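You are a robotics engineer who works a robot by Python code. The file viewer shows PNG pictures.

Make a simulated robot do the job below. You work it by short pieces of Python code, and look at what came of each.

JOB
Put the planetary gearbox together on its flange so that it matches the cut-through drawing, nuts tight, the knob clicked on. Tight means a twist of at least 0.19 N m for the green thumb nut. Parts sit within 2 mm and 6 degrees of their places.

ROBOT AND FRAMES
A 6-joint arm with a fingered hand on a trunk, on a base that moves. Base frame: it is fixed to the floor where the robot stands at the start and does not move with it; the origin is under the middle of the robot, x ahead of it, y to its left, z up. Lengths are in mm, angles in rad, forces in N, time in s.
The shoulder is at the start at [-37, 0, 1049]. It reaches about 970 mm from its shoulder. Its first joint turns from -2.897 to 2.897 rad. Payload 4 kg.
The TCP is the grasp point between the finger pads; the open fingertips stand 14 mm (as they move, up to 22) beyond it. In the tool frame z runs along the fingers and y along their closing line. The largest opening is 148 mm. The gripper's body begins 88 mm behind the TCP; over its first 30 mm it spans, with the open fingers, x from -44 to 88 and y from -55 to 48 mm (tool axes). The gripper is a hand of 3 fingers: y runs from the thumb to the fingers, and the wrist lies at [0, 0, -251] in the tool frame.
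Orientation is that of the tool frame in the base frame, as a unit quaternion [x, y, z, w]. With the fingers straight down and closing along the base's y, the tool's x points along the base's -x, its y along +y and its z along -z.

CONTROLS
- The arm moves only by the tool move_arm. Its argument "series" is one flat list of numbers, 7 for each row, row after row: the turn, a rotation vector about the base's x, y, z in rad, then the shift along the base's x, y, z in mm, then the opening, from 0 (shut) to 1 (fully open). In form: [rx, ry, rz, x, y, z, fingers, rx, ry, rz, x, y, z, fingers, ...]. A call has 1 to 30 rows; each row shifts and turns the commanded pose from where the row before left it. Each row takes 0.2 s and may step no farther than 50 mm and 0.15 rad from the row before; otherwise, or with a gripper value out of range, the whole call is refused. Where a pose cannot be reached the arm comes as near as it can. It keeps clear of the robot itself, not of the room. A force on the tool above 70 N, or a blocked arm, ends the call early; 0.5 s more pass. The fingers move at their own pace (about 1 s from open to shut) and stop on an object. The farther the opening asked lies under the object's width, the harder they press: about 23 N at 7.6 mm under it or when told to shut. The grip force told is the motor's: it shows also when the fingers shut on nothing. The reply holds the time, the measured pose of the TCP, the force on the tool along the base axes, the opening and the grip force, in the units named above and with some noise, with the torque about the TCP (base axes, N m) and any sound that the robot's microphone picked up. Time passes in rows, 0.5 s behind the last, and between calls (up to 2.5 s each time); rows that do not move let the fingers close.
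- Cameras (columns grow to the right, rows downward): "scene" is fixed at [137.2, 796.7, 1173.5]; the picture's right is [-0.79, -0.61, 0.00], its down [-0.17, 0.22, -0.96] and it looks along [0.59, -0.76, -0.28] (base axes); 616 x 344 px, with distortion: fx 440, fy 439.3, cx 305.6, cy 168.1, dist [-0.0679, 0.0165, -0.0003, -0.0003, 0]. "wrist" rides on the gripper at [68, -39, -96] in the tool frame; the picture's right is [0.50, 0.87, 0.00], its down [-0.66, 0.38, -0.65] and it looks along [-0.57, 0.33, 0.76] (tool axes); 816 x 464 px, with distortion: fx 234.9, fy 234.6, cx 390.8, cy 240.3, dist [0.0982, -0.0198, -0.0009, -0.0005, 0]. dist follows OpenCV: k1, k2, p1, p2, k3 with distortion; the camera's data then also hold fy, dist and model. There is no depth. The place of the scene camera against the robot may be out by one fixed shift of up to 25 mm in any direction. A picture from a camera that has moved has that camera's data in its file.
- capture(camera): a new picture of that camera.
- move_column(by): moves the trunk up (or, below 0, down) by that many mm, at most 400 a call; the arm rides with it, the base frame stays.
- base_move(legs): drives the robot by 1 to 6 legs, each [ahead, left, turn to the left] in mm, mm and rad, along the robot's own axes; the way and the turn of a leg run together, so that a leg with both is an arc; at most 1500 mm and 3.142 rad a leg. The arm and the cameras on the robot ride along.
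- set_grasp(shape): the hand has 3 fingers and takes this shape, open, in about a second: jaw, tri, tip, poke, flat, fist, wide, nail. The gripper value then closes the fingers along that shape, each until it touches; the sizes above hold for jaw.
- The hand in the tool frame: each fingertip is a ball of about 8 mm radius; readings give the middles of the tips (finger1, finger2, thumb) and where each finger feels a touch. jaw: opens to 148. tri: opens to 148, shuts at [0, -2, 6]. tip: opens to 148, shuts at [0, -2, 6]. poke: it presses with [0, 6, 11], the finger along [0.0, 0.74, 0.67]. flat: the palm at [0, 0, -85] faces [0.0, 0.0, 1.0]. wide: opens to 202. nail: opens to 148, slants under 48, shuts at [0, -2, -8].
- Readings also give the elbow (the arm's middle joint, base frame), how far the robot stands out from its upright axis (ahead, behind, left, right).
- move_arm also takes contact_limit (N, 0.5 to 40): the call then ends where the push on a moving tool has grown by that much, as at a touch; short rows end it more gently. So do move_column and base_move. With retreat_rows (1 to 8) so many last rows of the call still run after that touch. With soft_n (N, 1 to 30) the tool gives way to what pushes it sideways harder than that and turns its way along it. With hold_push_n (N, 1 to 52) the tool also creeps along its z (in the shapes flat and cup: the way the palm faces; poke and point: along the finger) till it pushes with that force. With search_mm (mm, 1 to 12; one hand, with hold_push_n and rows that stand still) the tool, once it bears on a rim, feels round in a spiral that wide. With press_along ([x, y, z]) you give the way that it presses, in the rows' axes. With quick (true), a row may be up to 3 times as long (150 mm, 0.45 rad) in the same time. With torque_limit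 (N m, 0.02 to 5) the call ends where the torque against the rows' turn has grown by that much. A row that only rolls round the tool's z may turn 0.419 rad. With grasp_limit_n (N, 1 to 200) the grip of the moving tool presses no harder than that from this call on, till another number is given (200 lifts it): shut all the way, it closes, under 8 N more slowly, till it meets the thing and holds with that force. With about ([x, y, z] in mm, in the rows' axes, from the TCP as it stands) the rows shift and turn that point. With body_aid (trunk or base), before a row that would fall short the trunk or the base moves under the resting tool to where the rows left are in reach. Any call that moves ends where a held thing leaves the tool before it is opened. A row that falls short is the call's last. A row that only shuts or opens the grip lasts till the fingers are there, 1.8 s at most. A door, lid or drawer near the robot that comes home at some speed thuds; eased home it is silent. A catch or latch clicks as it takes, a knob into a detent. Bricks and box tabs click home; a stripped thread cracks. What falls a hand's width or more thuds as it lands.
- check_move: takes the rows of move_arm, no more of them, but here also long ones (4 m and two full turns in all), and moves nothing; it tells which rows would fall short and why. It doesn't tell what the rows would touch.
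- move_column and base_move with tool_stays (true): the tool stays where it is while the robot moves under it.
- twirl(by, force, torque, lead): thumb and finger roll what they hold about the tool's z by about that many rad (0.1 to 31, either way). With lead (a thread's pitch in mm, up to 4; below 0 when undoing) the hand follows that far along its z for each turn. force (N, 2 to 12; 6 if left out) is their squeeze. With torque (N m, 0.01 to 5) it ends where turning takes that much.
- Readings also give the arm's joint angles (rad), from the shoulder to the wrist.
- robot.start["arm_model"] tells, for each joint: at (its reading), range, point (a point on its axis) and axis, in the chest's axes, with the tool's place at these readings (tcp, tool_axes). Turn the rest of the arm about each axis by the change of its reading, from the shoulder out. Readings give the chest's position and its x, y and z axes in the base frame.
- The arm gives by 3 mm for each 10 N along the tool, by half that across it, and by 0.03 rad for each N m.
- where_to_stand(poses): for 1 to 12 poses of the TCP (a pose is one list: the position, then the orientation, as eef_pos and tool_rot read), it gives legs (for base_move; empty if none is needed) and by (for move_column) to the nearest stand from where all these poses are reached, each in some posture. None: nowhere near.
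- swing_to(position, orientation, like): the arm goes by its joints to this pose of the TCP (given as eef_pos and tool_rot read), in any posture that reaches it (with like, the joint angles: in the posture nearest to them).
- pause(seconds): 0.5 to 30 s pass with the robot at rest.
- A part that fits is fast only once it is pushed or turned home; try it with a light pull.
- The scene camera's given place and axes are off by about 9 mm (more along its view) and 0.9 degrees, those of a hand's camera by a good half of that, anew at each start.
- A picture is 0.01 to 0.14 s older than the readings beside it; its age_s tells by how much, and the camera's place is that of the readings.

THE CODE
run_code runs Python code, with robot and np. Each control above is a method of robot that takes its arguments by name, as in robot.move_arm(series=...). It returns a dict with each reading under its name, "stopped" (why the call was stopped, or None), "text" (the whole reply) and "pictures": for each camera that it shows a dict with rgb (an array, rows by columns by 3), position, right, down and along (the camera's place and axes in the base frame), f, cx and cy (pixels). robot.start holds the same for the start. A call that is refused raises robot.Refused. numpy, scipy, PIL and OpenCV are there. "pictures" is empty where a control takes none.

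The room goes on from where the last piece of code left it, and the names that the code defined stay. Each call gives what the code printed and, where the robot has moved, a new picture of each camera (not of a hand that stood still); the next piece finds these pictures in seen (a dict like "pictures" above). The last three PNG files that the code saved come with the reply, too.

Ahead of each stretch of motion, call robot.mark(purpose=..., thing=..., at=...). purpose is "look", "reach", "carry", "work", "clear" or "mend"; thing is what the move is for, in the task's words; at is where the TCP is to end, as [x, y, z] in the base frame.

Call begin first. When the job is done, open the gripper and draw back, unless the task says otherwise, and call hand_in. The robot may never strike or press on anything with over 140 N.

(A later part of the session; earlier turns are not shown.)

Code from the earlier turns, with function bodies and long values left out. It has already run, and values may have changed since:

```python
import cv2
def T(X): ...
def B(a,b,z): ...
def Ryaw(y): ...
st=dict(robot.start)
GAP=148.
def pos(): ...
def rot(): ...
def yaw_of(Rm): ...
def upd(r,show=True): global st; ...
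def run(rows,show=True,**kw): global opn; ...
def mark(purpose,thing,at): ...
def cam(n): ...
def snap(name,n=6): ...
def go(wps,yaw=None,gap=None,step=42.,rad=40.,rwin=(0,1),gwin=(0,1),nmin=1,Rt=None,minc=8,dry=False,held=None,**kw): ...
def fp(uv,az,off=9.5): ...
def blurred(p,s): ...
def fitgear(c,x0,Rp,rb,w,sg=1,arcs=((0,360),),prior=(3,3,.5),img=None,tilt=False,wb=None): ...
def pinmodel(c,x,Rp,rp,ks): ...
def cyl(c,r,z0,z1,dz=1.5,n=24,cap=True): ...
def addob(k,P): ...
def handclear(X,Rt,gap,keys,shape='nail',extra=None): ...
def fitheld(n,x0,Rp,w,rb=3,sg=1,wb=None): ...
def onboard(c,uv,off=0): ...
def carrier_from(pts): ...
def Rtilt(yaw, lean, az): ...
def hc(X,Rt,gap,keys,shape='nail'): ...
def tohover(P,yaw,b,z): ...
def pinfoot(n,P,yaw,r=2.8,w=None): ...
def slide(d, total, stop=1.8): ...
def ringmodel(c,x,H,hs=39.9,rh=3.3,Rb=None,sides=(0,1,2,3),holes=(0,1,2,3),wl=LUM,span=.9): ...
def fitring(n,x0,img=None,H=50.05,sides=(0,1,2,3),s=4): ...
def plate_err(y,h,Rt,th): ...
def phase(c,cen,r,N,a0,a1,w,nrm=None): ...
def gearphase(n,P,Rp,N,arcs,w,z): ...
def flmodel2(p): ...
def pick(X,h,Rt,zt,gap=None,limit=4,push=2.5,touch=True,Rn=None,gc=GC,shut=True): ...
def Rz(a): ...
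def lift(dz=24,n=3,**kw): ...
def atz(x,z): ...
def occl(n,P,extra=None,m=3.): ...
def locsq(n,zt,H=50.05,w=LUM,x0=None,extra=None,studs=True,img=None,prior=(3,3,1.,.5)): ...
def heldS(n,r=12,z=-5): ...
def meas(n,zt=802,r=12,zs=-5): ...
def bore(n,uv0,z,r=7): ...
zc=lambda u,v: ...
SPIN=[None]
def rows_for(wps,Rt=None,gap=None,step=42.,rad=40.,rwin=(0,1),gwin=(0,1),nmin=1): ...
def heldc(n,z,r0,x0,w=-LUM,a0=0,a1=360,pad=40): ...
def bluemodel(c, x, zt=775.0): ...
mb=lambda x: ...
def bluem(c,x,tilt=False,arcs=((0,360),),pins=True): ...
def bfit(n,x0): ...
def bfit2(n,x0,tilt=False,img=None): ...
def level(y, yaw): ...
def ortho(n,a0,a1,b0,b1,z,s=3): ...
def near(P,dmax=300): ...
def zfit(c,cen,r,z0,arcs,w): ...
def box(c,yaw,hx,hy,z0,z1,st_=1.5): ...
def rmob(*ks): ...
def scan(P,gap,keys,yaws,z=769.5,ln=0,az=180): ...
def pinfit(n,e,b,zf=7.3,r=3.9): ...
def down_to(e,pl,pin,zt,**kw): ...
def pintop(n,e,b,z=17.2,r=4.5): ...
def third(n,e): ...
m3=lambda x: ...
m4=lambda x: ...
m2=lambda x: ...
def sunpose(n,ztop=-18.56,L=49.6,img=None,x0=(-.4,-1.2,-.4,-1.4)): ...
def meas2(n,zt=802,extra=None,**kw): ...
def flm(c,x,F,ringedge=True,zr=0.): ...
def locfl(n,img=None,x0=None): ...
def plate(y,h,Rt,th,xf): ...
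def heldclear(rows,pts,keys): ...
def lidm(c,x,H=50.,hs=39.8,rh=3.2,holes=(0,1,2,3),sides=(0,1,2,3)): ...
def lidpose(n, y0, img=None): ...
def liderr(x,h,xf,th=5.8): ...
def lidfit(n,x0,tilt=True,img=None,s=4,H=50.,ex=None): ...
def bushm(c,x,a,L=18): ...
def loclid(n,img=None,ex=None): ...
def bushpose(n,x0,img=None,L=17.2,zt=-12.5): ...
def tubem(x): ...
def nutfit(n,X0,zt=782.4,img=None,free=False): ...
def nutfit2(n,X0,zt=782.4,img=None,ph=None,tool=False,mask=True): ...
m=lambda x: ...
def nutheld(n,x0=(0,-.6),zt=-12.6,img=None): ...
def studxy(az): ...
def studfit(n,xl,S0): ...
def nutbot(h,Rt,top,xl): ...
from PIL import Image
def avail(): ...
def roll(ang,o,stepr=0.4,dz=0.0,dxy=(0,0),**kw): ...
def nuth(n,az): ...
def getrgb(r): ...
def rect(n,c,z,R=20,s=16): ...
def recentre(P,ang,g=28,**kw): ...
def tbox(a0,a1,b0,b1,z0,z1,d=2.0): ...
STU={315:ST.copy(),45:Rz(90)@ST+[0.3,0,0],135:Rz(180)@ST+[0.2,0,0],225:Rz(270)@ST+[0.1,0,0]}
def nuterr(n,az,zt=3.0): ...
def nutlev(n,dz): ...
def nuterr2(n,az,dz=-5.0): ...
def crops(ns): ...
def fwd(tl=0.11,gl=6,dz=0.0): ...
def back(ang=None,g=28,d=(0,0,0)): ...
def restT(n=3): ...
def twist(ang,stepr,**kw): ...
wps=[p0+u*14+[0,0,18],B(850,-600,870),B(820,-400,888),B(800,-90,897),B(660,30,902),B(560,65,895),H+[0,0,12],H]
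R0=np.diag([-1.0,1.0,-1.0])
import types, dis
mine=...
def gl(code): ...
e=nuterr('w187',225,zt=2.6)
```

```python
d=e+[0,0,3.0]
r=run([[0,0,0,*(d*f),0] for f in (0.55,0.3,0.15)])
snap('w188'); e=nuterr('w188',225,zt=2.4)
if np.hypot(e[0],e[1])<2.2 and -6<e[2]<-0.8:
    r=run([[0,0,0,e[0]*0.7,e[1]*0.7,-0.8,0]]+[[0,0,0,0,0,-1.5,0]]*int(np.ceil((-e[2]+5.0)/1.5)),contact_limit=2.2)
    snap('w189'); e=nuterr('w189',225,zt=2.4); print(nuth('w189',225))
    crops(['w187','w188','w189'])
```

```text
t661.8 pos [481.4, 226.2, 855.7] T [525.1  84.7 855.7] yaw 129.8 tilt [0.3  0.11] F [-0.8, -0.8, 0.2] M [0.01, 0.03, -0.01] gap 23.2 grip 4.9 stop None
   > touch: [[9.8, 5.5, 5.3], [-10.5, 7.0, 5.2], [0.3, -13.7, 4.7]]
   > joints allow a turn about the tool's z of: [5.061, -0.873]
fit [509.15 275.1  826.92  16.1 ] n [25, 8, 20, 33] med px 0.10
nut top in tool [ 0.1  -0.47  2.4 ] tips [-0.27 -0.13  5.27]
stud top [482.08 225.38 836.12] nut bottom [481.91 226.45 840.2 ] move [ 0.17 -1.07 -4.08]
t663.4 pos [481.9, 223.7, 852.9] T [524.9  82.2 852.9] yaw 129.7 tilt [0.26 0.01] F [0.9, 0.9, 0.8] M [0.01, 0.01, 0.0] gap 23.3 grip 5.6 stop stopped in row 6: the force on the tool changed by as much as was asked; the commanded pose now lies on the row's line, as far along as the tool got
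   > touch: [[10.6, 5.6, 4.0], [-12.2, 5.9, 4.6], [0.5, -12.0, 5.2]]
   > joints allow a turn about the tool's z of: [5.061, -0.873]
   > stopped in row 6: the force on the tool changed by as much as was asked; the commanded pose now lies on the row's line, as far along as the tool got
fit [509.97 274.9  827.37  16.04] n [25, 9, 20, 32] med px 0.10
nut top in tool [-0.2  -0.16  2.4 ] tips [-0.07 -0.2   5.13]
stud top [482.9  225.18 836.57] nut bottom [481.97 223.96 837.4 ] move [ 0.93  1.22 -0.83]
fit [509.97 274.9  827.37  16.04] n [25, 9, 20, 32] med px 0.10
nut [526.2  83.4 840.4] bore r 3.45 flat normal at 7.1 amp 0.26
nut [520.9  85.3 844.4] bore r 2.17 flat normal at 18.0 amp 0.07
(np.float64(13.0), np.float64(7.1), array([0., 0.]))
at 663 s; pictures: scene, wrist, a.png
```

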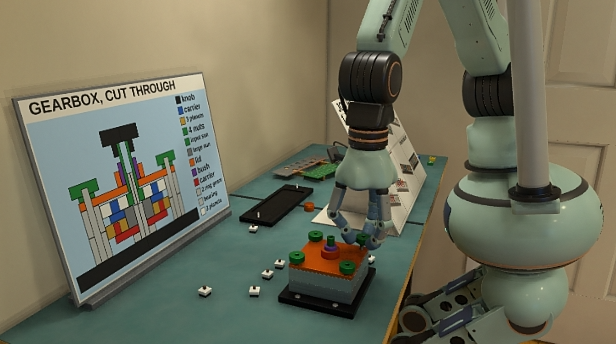

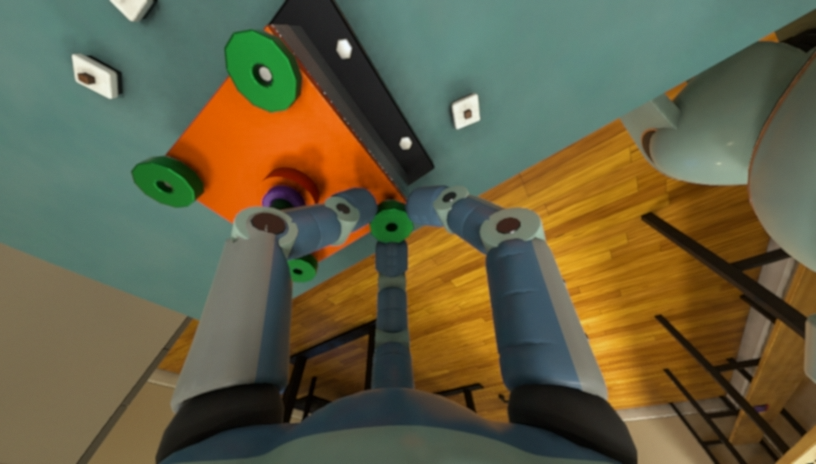

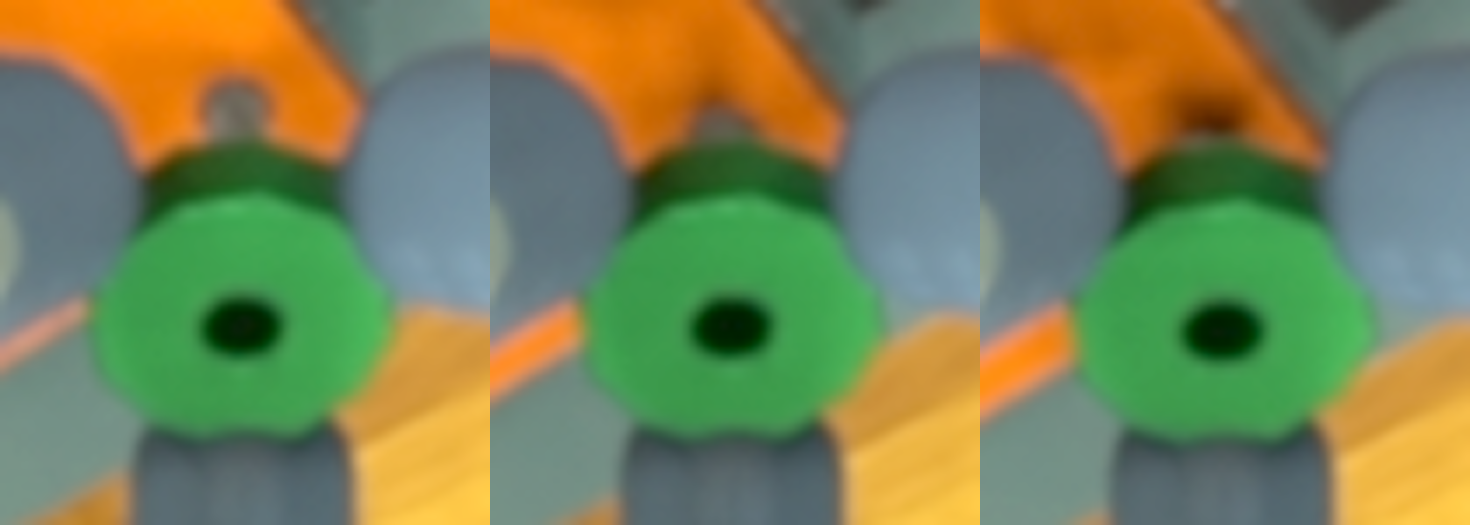

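```python
r=run([[0,0,0,0.4,0.5,0,0],[0,0,0,0.4,0.5,-0.3,0]]+[[0,0,0,0,0,-1.2,0]]*5,contact_limit=2.2)
snap('w190'); e=nuterr('w190',225,zt=2.0)
crops(['w189','w190'])
```

```text
t665.0 pos [482.7, 225.2, 851.3] T [526.1  83.4 851.3] yaw 129.7 tilt [0.26 0.01] F [0.0, -0.4, -0.1] M [-0.03, -0.02, 0.0] gap 23.3 grip 4.6 stop stopped in row 5: the force on the tool changed by as much as was asked; the commanded pose now lies on the row's line, as far along as the tool got
   > touch: [[9.5, 6.7, 5.1], [-11.7, 5.7, 5.1], [1.2, -12.4, 5.6]]
   > joints allow a turn about the tool's z of: [5.061, -0.873]
   > stopped in row 5: the force on the tool changed by as much as was asked; the commanded pose now lies on the row's line, as far along as the tool got
fit [510.01 274.83 827.23  16.03] n [25, 7, 19, 31] med px 0.09
nut top in tool [ 0.22 -0.44  2.  ] tips [-0.2 -0.3  5. ]
stud top [482.94 225.11 836.43] nut bottom [483.25 225.32 836.2 ] move [-0.31 -0.21  0.23]
at 665 s; pictures: scene, wrist, a.png
```

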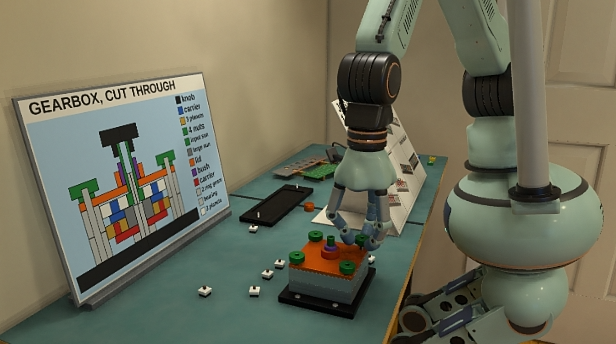

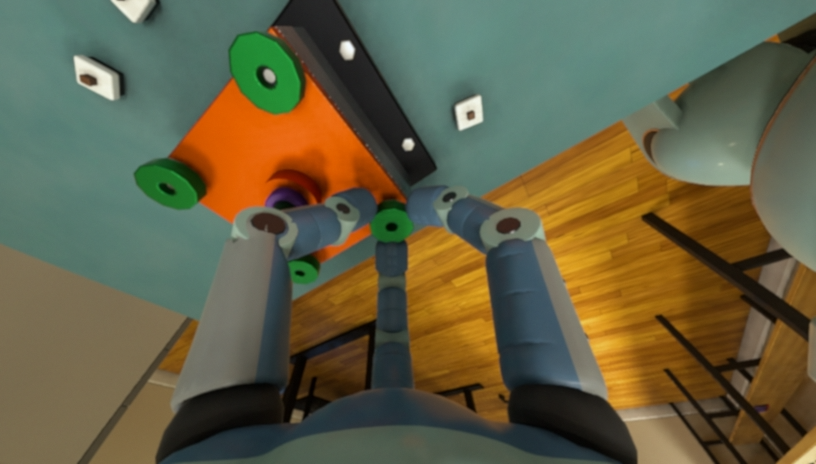

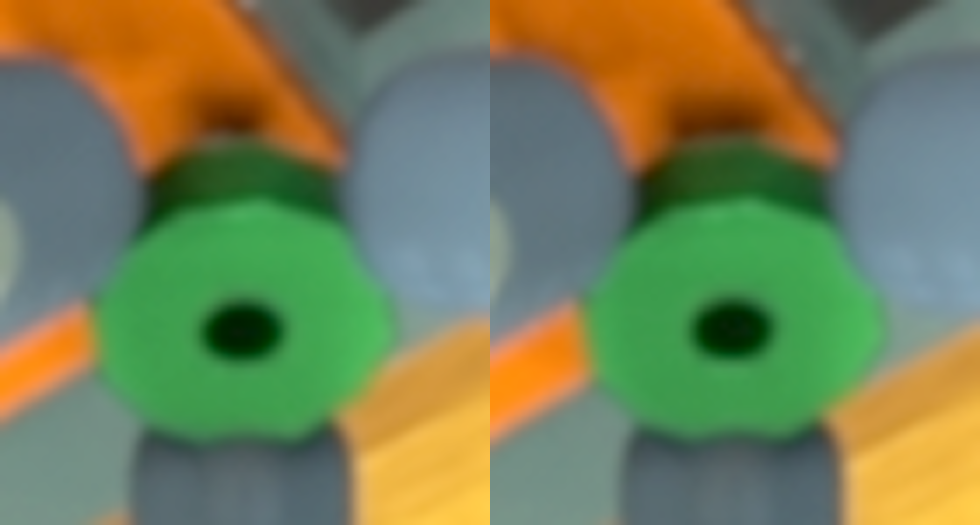

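```python
r=run([[0,0,0,0,0,-1.2,0]]*5,contact_limit=3.0)
snap('w191'); e=nuterr('w191',225,zt=2.0)
crops(['w190','w191'])
```

```text
t666.6 pos [483.1, 225.6, 847.6] T [526.6  83.7 847.6] yaw 129.7 tilt [0.26 0.01] F [0.9, -1.3, 1.9] M [0.0, 0.01, 0.02] gap 23.3 grip 5.5 stop stopped in row 5: the force on the tool changed by as much as was asked; the commanded pose now lies on the row's line, as far along as the tool got
   > touch: [[9.9, 6.1, 7.1], [-11.4, 5.1, 4.8], [1.1, -12.8, 4.6]]
   > joints allow a turn about the tool's z of: [5.061, -0.873]
   > stopped in row 5: the force on the tool changed by as much as was asked; the commanded pose now lies on the row's line, as far along as the tool got
fit [509.81 275.65 827.3   16.08] n [25, 8, 19, 30] med px 0.10
nut top in tool [ 0.31 -0.62  2.  ] tips [ 0.03 -0.5   5.2 ]
stud top [482.73 225.93 836.5 ] nut bottom [483.85 225.76 832.5 ] move [-1.11  0.17  4.  ]
at 667 s; pictures: scene, wrist, a.png
```

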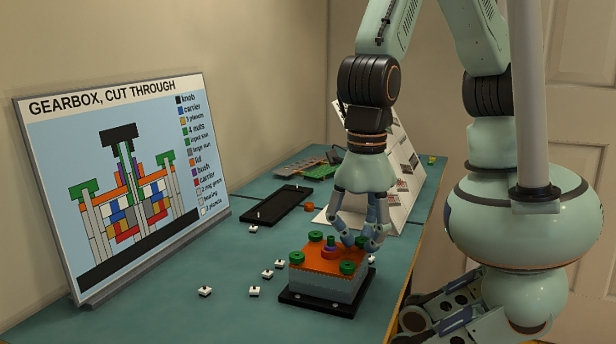

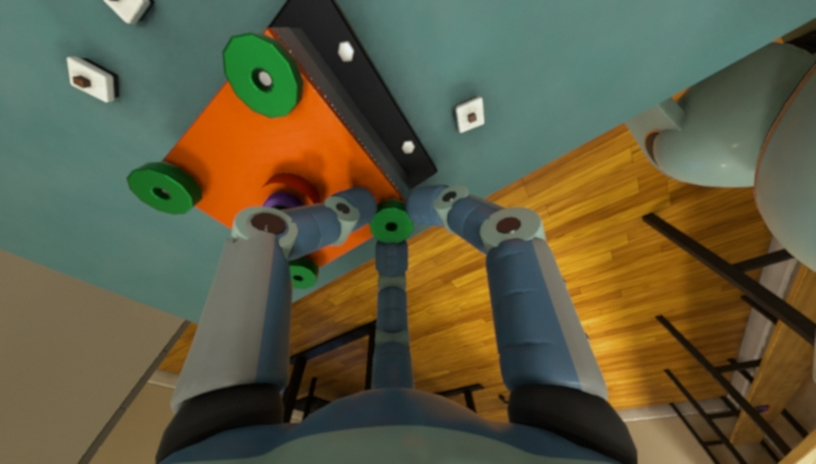

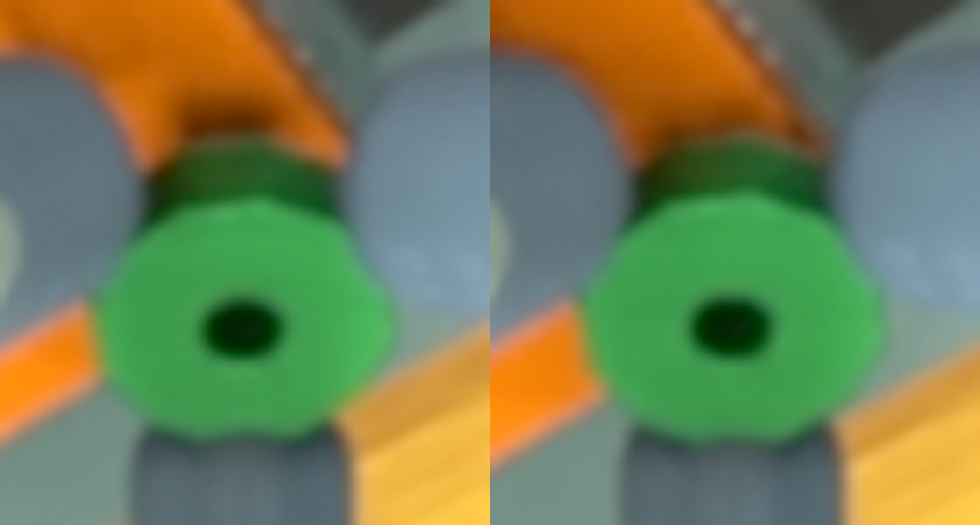

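```python
mark('work','green thumb nut 4: run it down its stud',[482.8,225.3,844.5])
ang=min(5.4,avail()[0]-0.15); n=12
r=run([[0,0,-ang/n,0,0,z,0] for z in [-0.4,-0.3,-0.2]+[-0.08]*9],torque_limit=0.12)
snap('w192'); xl=loclid('w192')[0]; print(nuth('w192',225), pos()-xl[:3]-STU[225]*[1,1,0], st['joint angles'][-1])
```

```text
t669.4 pos [482.8, 225.9, 846.6] T [526.4  84.1 846.6] yaw -151.4 tilt [ 0.03 -0.11] F [0.3, 0.4, 0.1] M [-0.02, 0.02, 0.02] gap 24.4 grip 4.9 stop None
   > touch: [[11.4, 5.8, 5.1], [-11.8, 4.8, 4.9], [0.8, -12.9, 5.5]]
   > joints allow a turn about the tool's z of: [0.175, -5.76]
fit [509.95 275.1  827.83  16.12] n [8, 10, 17, 18] med px 0.10
fit [509.95 275.1  827.83  16.12] n [8, 10, 17, 18] med px 0.10
nut [524.2  81.9 840.8] bore r 3.19 flat normal at 7.7 amp 0.10
nut [526.4  84.  844.8] bore r 3.06 flat normal at 7.8 amp 0.09
(np.float64(16.37), np.float64(7.7), array([-0.16,  0.1 ])) [-0.07  0.52 18.77] 2.744
at 669 s; pictures: scene, wrist
```

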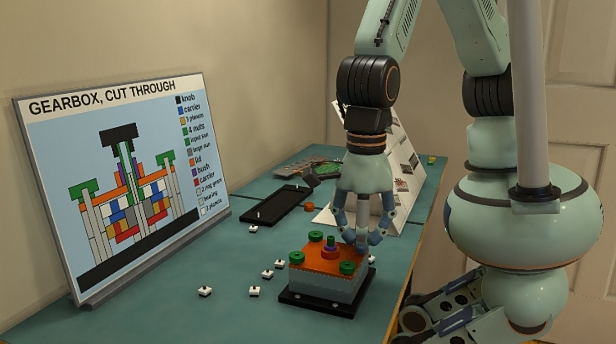

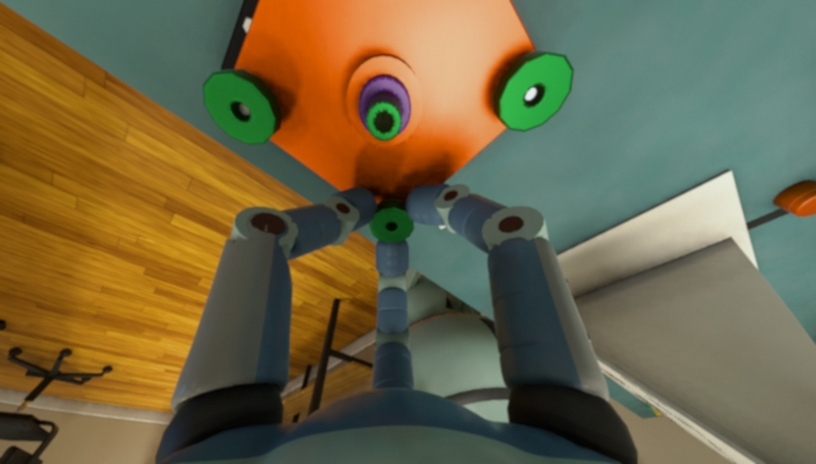

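```python
def fwd(tl=0.11,gl=6,dz=0.0,ang=5.55):
    n=int(np.ceil(ang/0.416))
    return run([[0,0,0,0,0,0,0]]+[[0,0,-ang/n,0,0,dz/n,0]]*n,torque_limit=tl,grasp_limit_n=gl)
for i in range(4):
    back(ang=5.52 if i==0 else 5.55,g=29,d=(0,-0.2*(i==0),0))
    if st['stopped'] or 'touch' in st: print('!!'); break
    fwd(dz=-0.35 if i<2 else 0)
    if st['stopped']: break
snap('w193'); xl=loclid('w193')[0]; print(nuth('w193',225), pos()-xl[:3]-STU[225]*[1,1,0], st['joint angles'][-1])
```

```text
t673.3 pos [482.0, 225.9, 845.3] T [525.6  84.3 845.3] yaw 165.1 tilt [ 0.3  -0.39] F [0.1, -0.4, 0.5] M [0.0, -0.02, 0.02] gap 28.4 grip 0.1 stop None
   > joints allow a turn about the tool's z of: [5.76, -0.175]
t677.4 pos [482.2, 226.1, 844.8] T [525.8  84.4 844.8] yaw -153.0 tilt [0.25 0.41] F [-0.7, -0.2, -0.7] M [0.02, 0.01, 0.04] gap 20.0 grip 5.6 stop None
   > touch: [[10.6, 5.5, 6.0], [-10.2, 5.9, 6.9], [-0.2, -12.2, 6.3]]
   > joints allow a turn about the tool's z of: [0.175, -5.76]
t681.9 pos [482.7, 225.2, 846.3] T [526.1  83.4 846.3] yaw 164.8 tilt [ 0.34 -0.05] F [-0.1, 0.5, 0.1] M [0.02, 0.01, -0.01] gap 28.0 grip 0.1 stop None
   > joints allow a turn about the tool's z of: [5.76, -0.175]
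t685.6 pos [482.8, 226.2, 844.2] T [526.4  84.4 844.2] yaw -153.1 tilt [-0.16  0.2 ] F [1.1, -0.4, 0.3] M [-0.01, -0.02, 0.05] gap 20.8 grip 5.5 stop None
   > touch: [[11.2, 5.2, 5.9], [-11.5, 6.8, 6.2], [-1.3, -11.4, 5.6]]
   > joints allow a turn about the tool's z of: [0.175, -5.76]
t689.6 pos [482.2, 225.9, 846.2] T [525.8  84.2 846.2] yaw 164.9 tilt [ 0.31 -0.27] F [0.6, 0.2, 0.1] M [0.0, 0.0, 0.01] gap 28.6 grip 0.0 stop None
   > joints allow a turn about the tool's z of: [5.76, -0.175]
t693.8 pos [483.4, 226.1, 844.5] T [527.   84.1 844.5] yaw -152.9 tilt [ 0.03 -0.11] F [1.3, -0.4, -0.3] M [-0.03, -0.04, 0.03] gap 20.6 grip 6.2 stop None
   > touch: [[11.2, 5.5, 5.7], [-10.9, 6.9, 5.7], [1.5, -12.5, 6.1]]
   > joints allow a turn about the tool's z of: [0.175, -5.76]
t698.5 pos [483.4, 224.5, 846.3] T [526.6  82.6 846.3] yaw 164.9 tilt [ 0.21 -0.14] F [0.0, -0.4, 0.2] M [0.01, 0.04, -0.02] gap 28.9 grip 0.1 stop None
   > joints allow a turn about the tool's z of: [5.76, -0.175]
t702.2 pos [483.0, 225.6, 845.7] T [526.5  83.7 845.7] yaw -153.2 tilt [-0.16  0.2 ] F [1.2, 0.1, -0.1] M [0.01, -0.02, -0.01] gap 21.7 grip 5.2 stop None
   > touch: [[9.9, 6.3, 5.4], [-11.3, 5.2, 5.1], [-1.1, -12.3, 5.1]]
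   > joints allow a turn about the tool's z of: [0.175, -5.76]
fit [509.32 274.7  827.82  16.  ] n [7, 11, 17, 19] med px 0.11
fit [509.32 274.7  827.82  16.  ] n [7, 11, 17, 19] med px 0.11
nut [525.5  83.6 840.8] bore r 3.24 flat normal at 11.2 amp 0.10
nut [527.7  85.6 844.8] bore r 3.12 flat normal at 11.6 amp 0.04
(np.float64(12.79), np.float64(11.2), array([-0.19,  0.12])) [ 0.75  0.62 17.88] 2.775
at 702 s; pictures: scene, wrist
```

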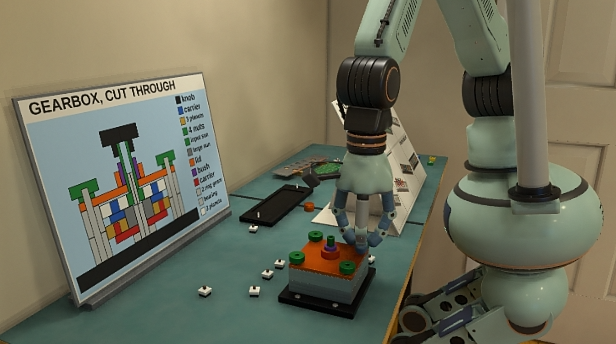

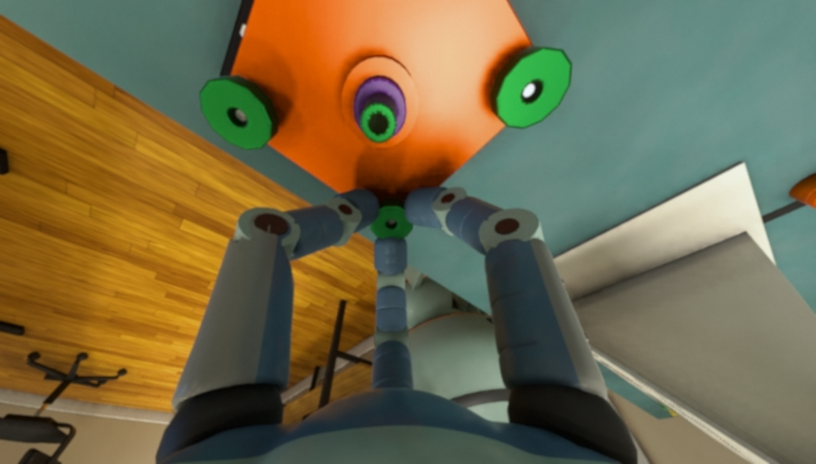

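```python
mark('work','green thumb nut 4: tighten',[482.6,225.2,844.3])
back(ang=np.radians(149+153.2),g=29,d=(-0.3,-0.3,0))
snap('w194'); xl=loclid('w194')[0]; nf=nutfit2('w194',xl[:2]+STU[225][:2],zt=xl[2]+12.7); e=pos()-xl[:3]-STU[225]*[1,1,0]; print(nf[:2],e,yaw_of(rot()), nf[0]-pos(), st['fingertips'])
```

```text
t705.8 pos [482.0, 225.5, 846.1] T [525.5  83.9 846.1] yaw 149.4 tilt [ 0.44 -0.12] F [0.1, 0.3, 0.7] M [-0.02, -0.03, -0.01] gap 30.3 grip 0.1 stop None
   > joints allow a turn about the tool's z of: [5.411, -0.524]
fit [509.03 275.65 827.49  16.12] n [26, 18, 7, 29] med px 0.10
nut [525.2  84.  840.2] bore r 3.27 flat normal at 27.4 amp 0.13
(array([481.67, 225.5 , 840.19]), np.float64(27.386431136971673)) [ 0.04 -0.43 18.61] 149.3993511081972 [-0.33  0.   -5.91] [[19.9, 11.0, 5.5], [-18.7, 10.8, 5.5], [0.4, -21.6, 6.1]]
at 706 s; pictures: scene, wrist
```

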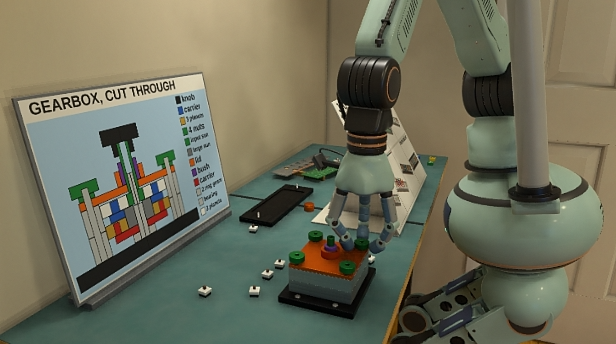

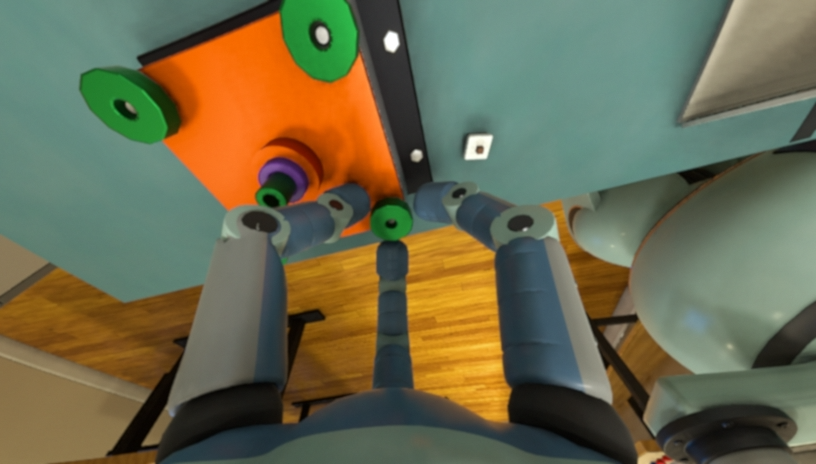

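```python
r=run([[0,0,np.radians(14),0,0,-1.7,29/GAP],[0,0,0,0,0,0,0],[0,0,0,0,0,0,0]],grasp_limit_n=11.5)
print(st['fingertips'])
snap('w195'); xl=loclid('w195')[0]; nf=nutfit2('w195',xl[:2]+STU[225][:2],zt=xl[2]+12.7); e=pos()-xl[:3]-STU[225]*[1,1,0]; print(nf[:2],e,yaw_of(rot()), nf[0]-pos())
```

```text
t707.3 pos [482.7, 226.1, 844.4] T [526.3  84.3 844.4] yaw 163.2 tilt [ 0.32 -0.16] F [1.1, 1.1, 0.0] M [0.0, 0.03, 0.01] gap 22.5 grip 9.4 stop None
   > mean force: [0.49, 0.42, 0.03]
   > touch: [[9.6, 6.9, 5.2], [-12.1, 6.3, 4.8], [-0.2, -12.5, 5.1]]
   > joints allow a turn about the tool's z of: [5.76, -0.175]
[[15.8, 8.1, 4.4], [-16.4, 8.2, 5.2], [-0.1, -18.5, 5.1]]
fit [509.33 275.03 827.74  15.82] n [28, 24] med px 0.11
nut [525.1  83.8 840.4] bore r 3.17 flat normal at 24.8 amp 0.08
(array([481.67, 225.33, 840.44]), np.float64(24.817834752754976)) [ 0.45  0.79 16.66] 163.204854850563 [-1.03 -0.77 -3.96]
at 707 s; pictures: scene, wrist
```

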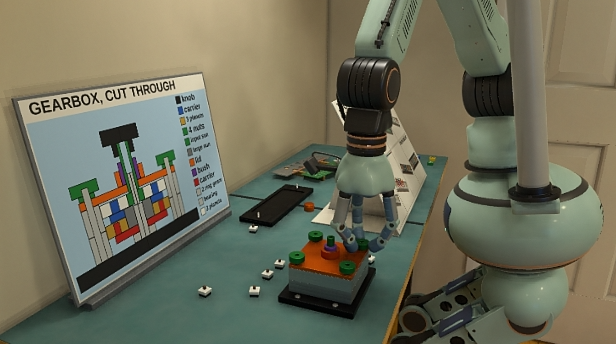

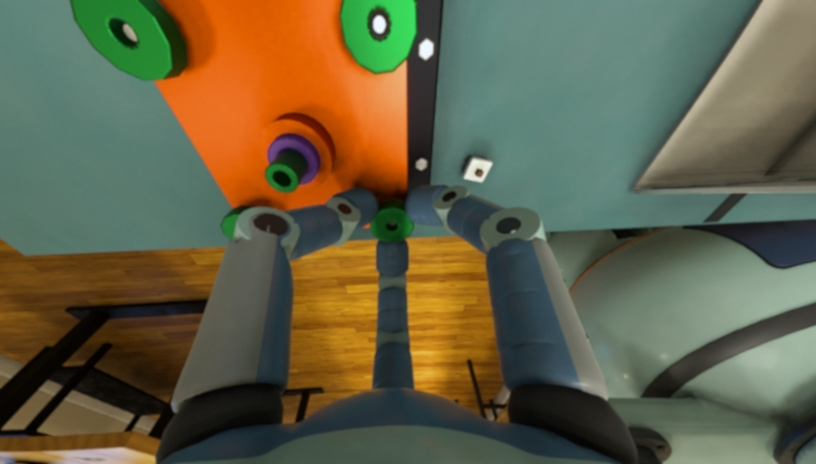

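```python
ab_tool=rot().T@np.array([-0.6,-0.5,0])
t=twist(3.3,0.12,torque_limit=0.16)
for i in range(9):
    if t>=0.225 or st['finger_gap']<18.5 or avail()[0]<0.45: break
    tp=t; t=twist(0.45 if t<0.16 else 0.25,0.065)
    if t<tp-0.075: break
restT(2)
```

```text
t710.6 pos [483.6, 224.4, 843.0] T [526.7  82.4 843. ] yaw 94.5 tilt [ 0.17 -0.16] F [0.1, -0.3, 0.0] M [0.01, -0.01, 0.23] gap 22.3 grip 11.3 stop stopped in row 11: the torque grew by the amount asked; the commanded pose is now the measured one
   > touch: [[10.3, 5.5, 5.0], [-11.2, 6.8, 4.9], [1.5, -12.0, 5.0]]
   > joints allow a turn about the tool's z of: [4.538, -1.396]
   > stopped in row 11: the torque grew by the amount asked; the commanded pose is now the measured one
   tips [[15.6, 7.5, 4.9], [-15.0, 9.0, 5.0], [-0.1, -18.5, 5.1]]
torque at rest [0.23, 0.19, 0.18] 0.2 tips [[15.6, 7.5, 4.9], [-15.9, 8.6, 5.2], [-0.1, -18.5, 5.1]] F [0.42, -0.11, 0.35]
at 712 s; pictures: scene, wrist
```

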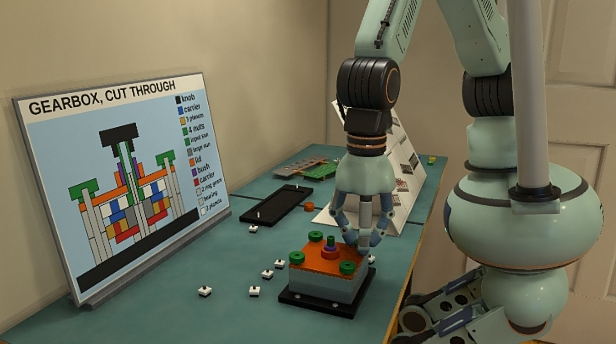

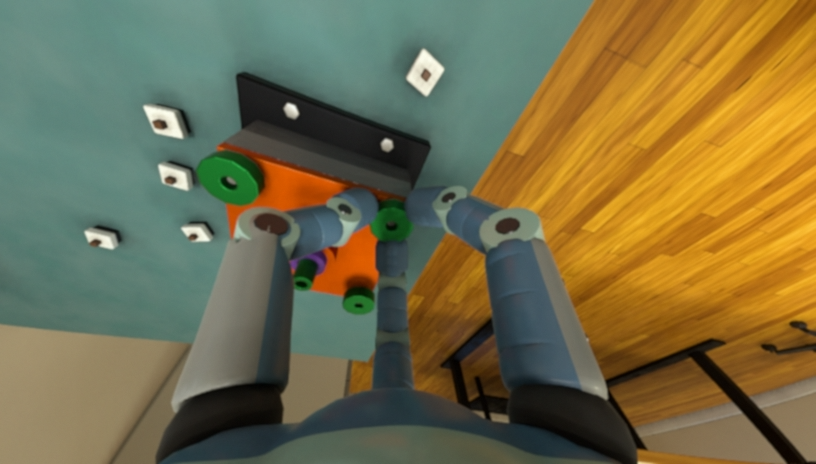

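```python
t=0.2
for i in range(5):
    tp=t; t=twist(0.1,0.035)
    if t>=0.245 or t<tp-0.075: break
restT(2)
```

```text
t712.6 pos [483.5, 224.5, 843.0] T [526.7  82.5 843. ] yaw 88.7 tilt [ 0.16 -0.16] F [0.4, 0.7, -0.3] M [-0.01, 0.01, 0.23] gap 22.3 grip 11.0 stop None
   > touch: [[10.2, 6.0, 5.2], [-11.4, 5.4, 4.8], [1.2, -12.2, 5.3]]
   > joints allow a turn about the tool's z of: [4.363, -1.571]
   tips [[15.6, 7.5, 4.9], [-14.8, 9.2, 5.2], [-0.1, -18.5, 5.1]]
t713.6 pos [483.5, 224.2, 843.1] T [526.6  82.2 843.1] yaw 83.0 tilt [-0.01 -0.16] F [0.0, -0.4, 0.5] M [0.02, 0.0, 0.26] gap 22.3 grip 11.2 stop None
   > touch: [[9.4, 5.6, 4.9], [-11.3, 6.2, 4.6], [-0.1, -12.2, 5.3]]
   > joints allow a turn about the tool's z of: [4.363, -1.571]
   tips [[15.6, 7.5, 4.9], [-15.6, 9.1, 4.5], [-0.1, -18.5, 5.1]]
torque at rest [0.26, 0.26, 0.25] 0.257 tips [[15.6, 7.5, 4.9], [-15.6, 9.1, 4.5], [-0.1, -18.5, 5.1]] F [-0.23, 0.2, -0.03]
at 715 s; pictures: scene, wrist
```

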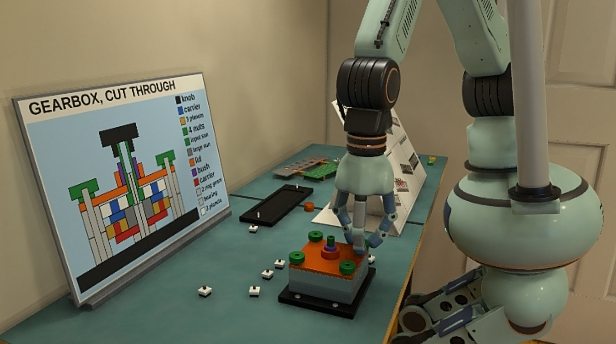

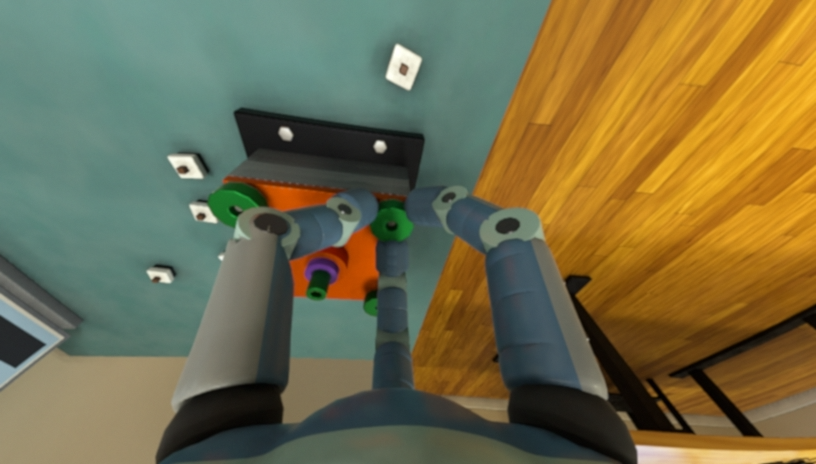

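```python
KN=B(665,-745,790)
nn=near(KN,400); print(nn)
names=[x[0] for x in sorted(nn,key=lambda x:x[1])][:6]
o=[np.array(ortho(n,575,755,-815,-655,780,s=3.5)) for n in names]
while len(o)<6: o.append(np.zeros_like(o[0]))
Image.fromarray(np.vstack([np.hstack(o[:3]),np.hstack(o[3:6])]).astype(np.uint8)).save('a.png'); print(names)
```

```text
[('w15', 185, 913), ('w18', 183, 911), ('w56', 240, 904)]
['w18', 'w15', 'w56']
at 715 s; pictures: a.png
```

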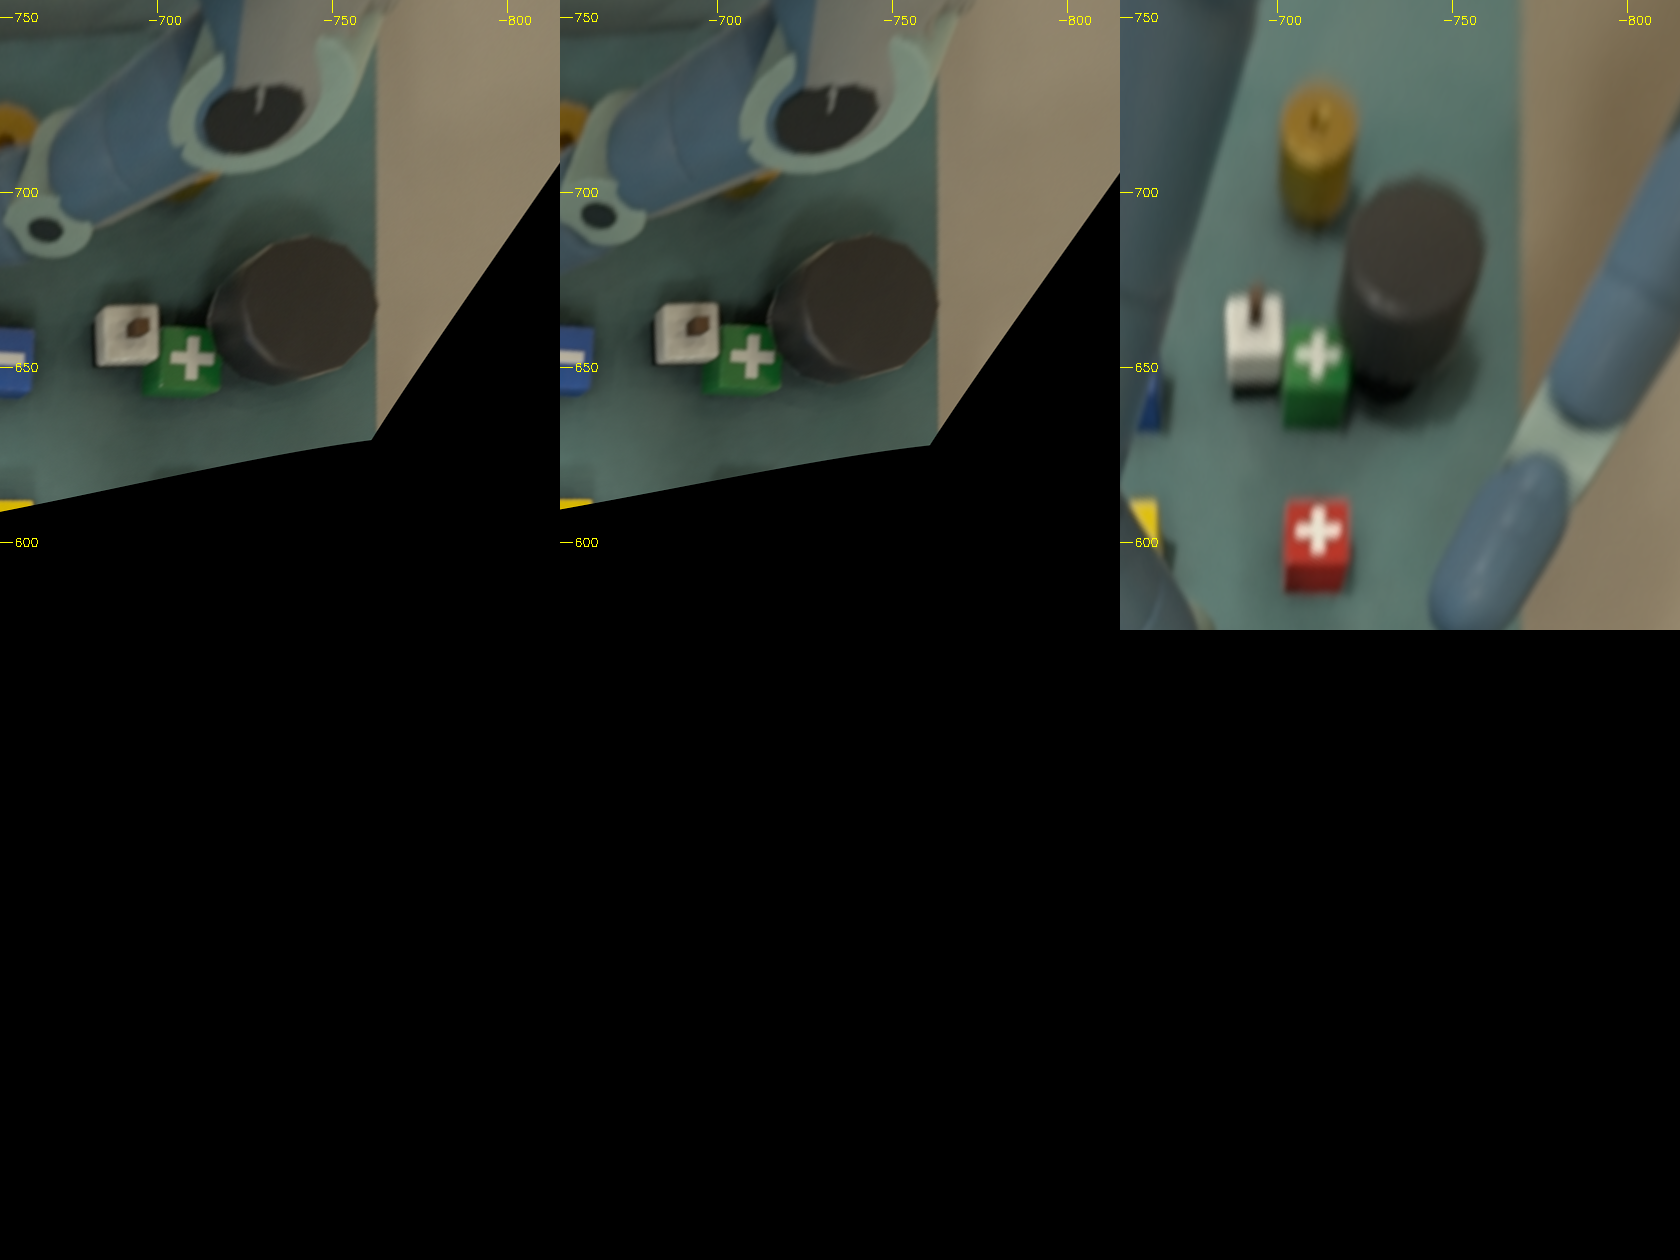

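```python
def rayT(n,a,b,z=780):
    c=np.array(cam(n)['position']); P=B(a,b,z); d=P-c; return c,d/np.linalg.norm(d)
def meet(rs):
    A=sum(np.eye(3)-np.outer(d,d) for c,d in rs); b=sum((np.eye(3)-np.outer(d,d))@c for c,d in rs); return np.linalg.solve(A,b)
K=meet([rayT('w18',667,-742.3),rayT('w56',684.5,-740)]); print(T(K))
Cg=meet([rayT('w18',652.6,-710),rayT('w56',653.5,-711.7)]); print('green cap top',T(Cg))
Sw=meet([rayT('w18',661.5,-695),rayT('w56',671,-694)]); print('switch stem',T(Sw))
def polyfit(n,X0,z,r0,nside=12):
    p=cam(n); 
    o=rect(n,X0,z,R=28,s=12).copy()
    cv2.circle(o,(336,336),int(r0*12),(255,0,0),1); cv2.drawMarker(o,(336,336),(255,0,0),cv2.MARKER_CROSS,14,1)
    return o
Image.fromarray(np.hstack([polyfit(n,K,K[2],18) for n in ('w18','w56')])).save('a.png')
# drawing
best=None
for n in ('w171','w157','w143','w133','w162','w174'):
    pass
im=cam('w157')['rgb'].astype(np.uint8)
ims=[robot.capture(camera='scene') for _ in range(8)]
im=np.mean([getrgb(r) for r in ims],0).astype(np.uint8)[90:300,20:235]
Image.fromarray(cv2.resize(im,None,fx=5,fy=5,interpolation=cv2.INTER_CUBIC)).save('b.png')
```

```text
[ 663.  -734.   790.8]
green cap top [ 653.1 -711.1  779.7]
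switch stem [ 659.7 -692.8  785.9]
at 715 s; pictures: a.png, b.png
```

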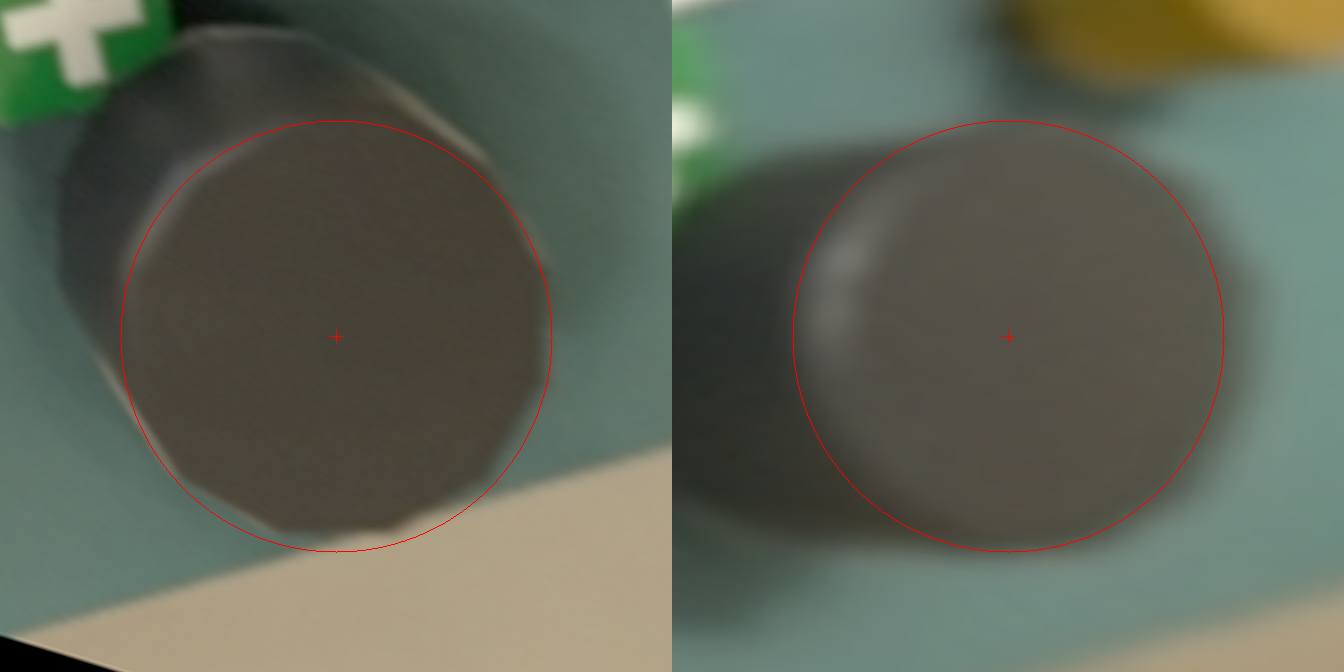

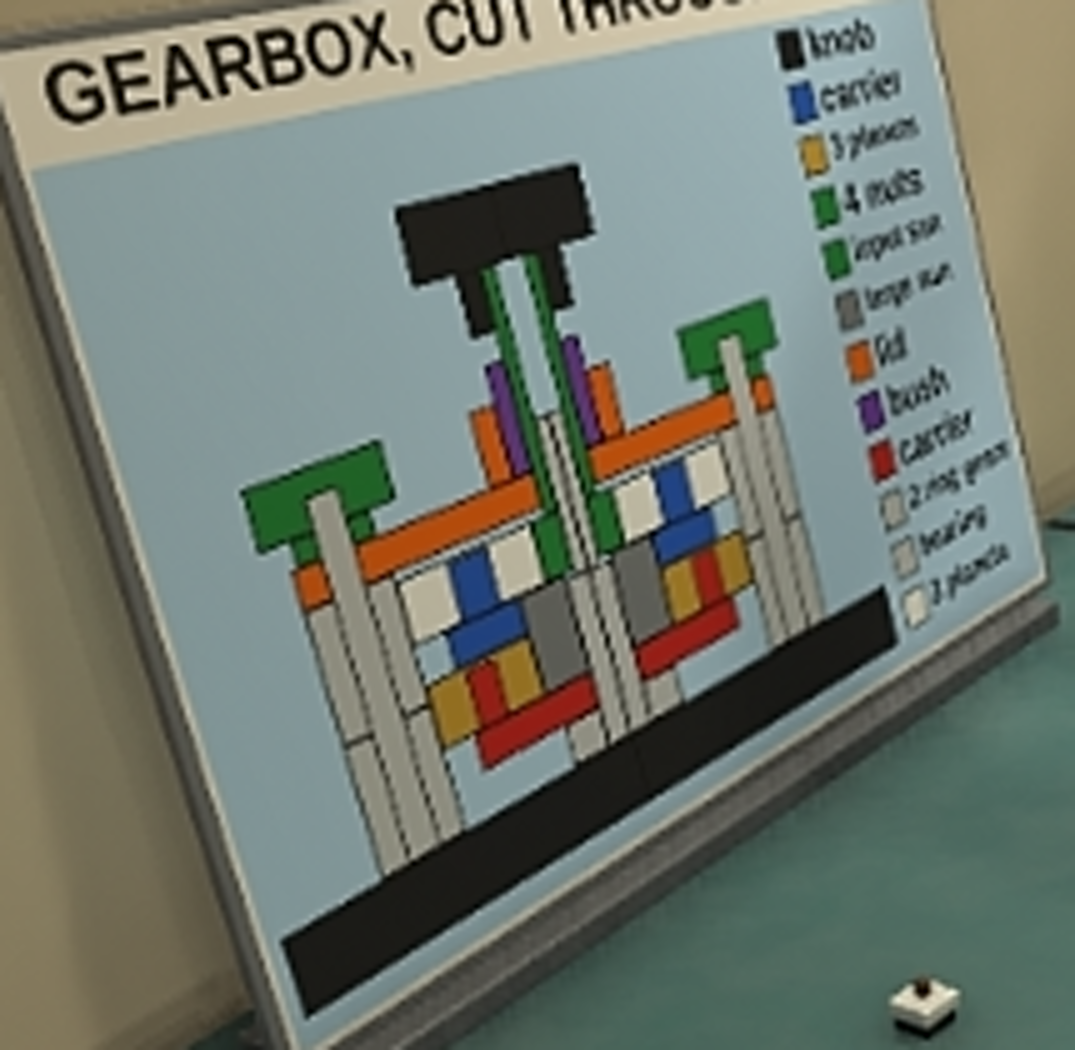

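```python
outs=[]
for n in ('w143','w181','w193'):
    xl=loclid(n)[0]; o=rect(n,xl[:2],xl[2]+31.1,R=14,s=22).copy()
    cv2.circle(o,(308,308),int(5.8*22),(255,0,0),1); outs.append(o)
Image.fromarray(np.hstack(outs)).save('a.png')
addob('nut4',cyl(np.array([482.3,225.2]),12.5,829,842))
addob('kn_nb',np.vstack([tbox(643.5,662.5,-720.5,-701.5,770,780.1),tbox(651,669,-701,-683,770,780),tbox(657,663,-696,-690,780,787),tbox(594,613,-721,-701,770,780.1),cyl(B(715,-712,0)[:2],12,770,783)]))
KN=B(663,-734,791.3)
for yw in (-88,-84,-80,-76,-72):
    print(yw,handclear(np.array([KN[0],KN[1],793.3]),Ryaw(yw),43,['kn_nb','card'],shape='tip'))
```

```text
fit [509.68 275.67 827.02  16.2 ] n [23, 11, 18, 19] med px 0.10
fit [510.19 275.   827.11  16.02] n [19, 19, 8, 7] med px 0.10
fit [509.32 274.7  827.82  16.  ] n [7, 11, 17, 19] med px 0.11
-88 {'kn_nb': 4.7, 'card': 113.9}
-84 {'kn_nb': 6.0, 'card': 113.5}
-80 {'kn_nb': 6.8, 'card': 113.9}
-76 {'kn_nb': 4.9, 'card': 114.9}
-72 {'kn_nb': 3.2, 'card': 116.6}
at 715 s; pictures: a.png
```

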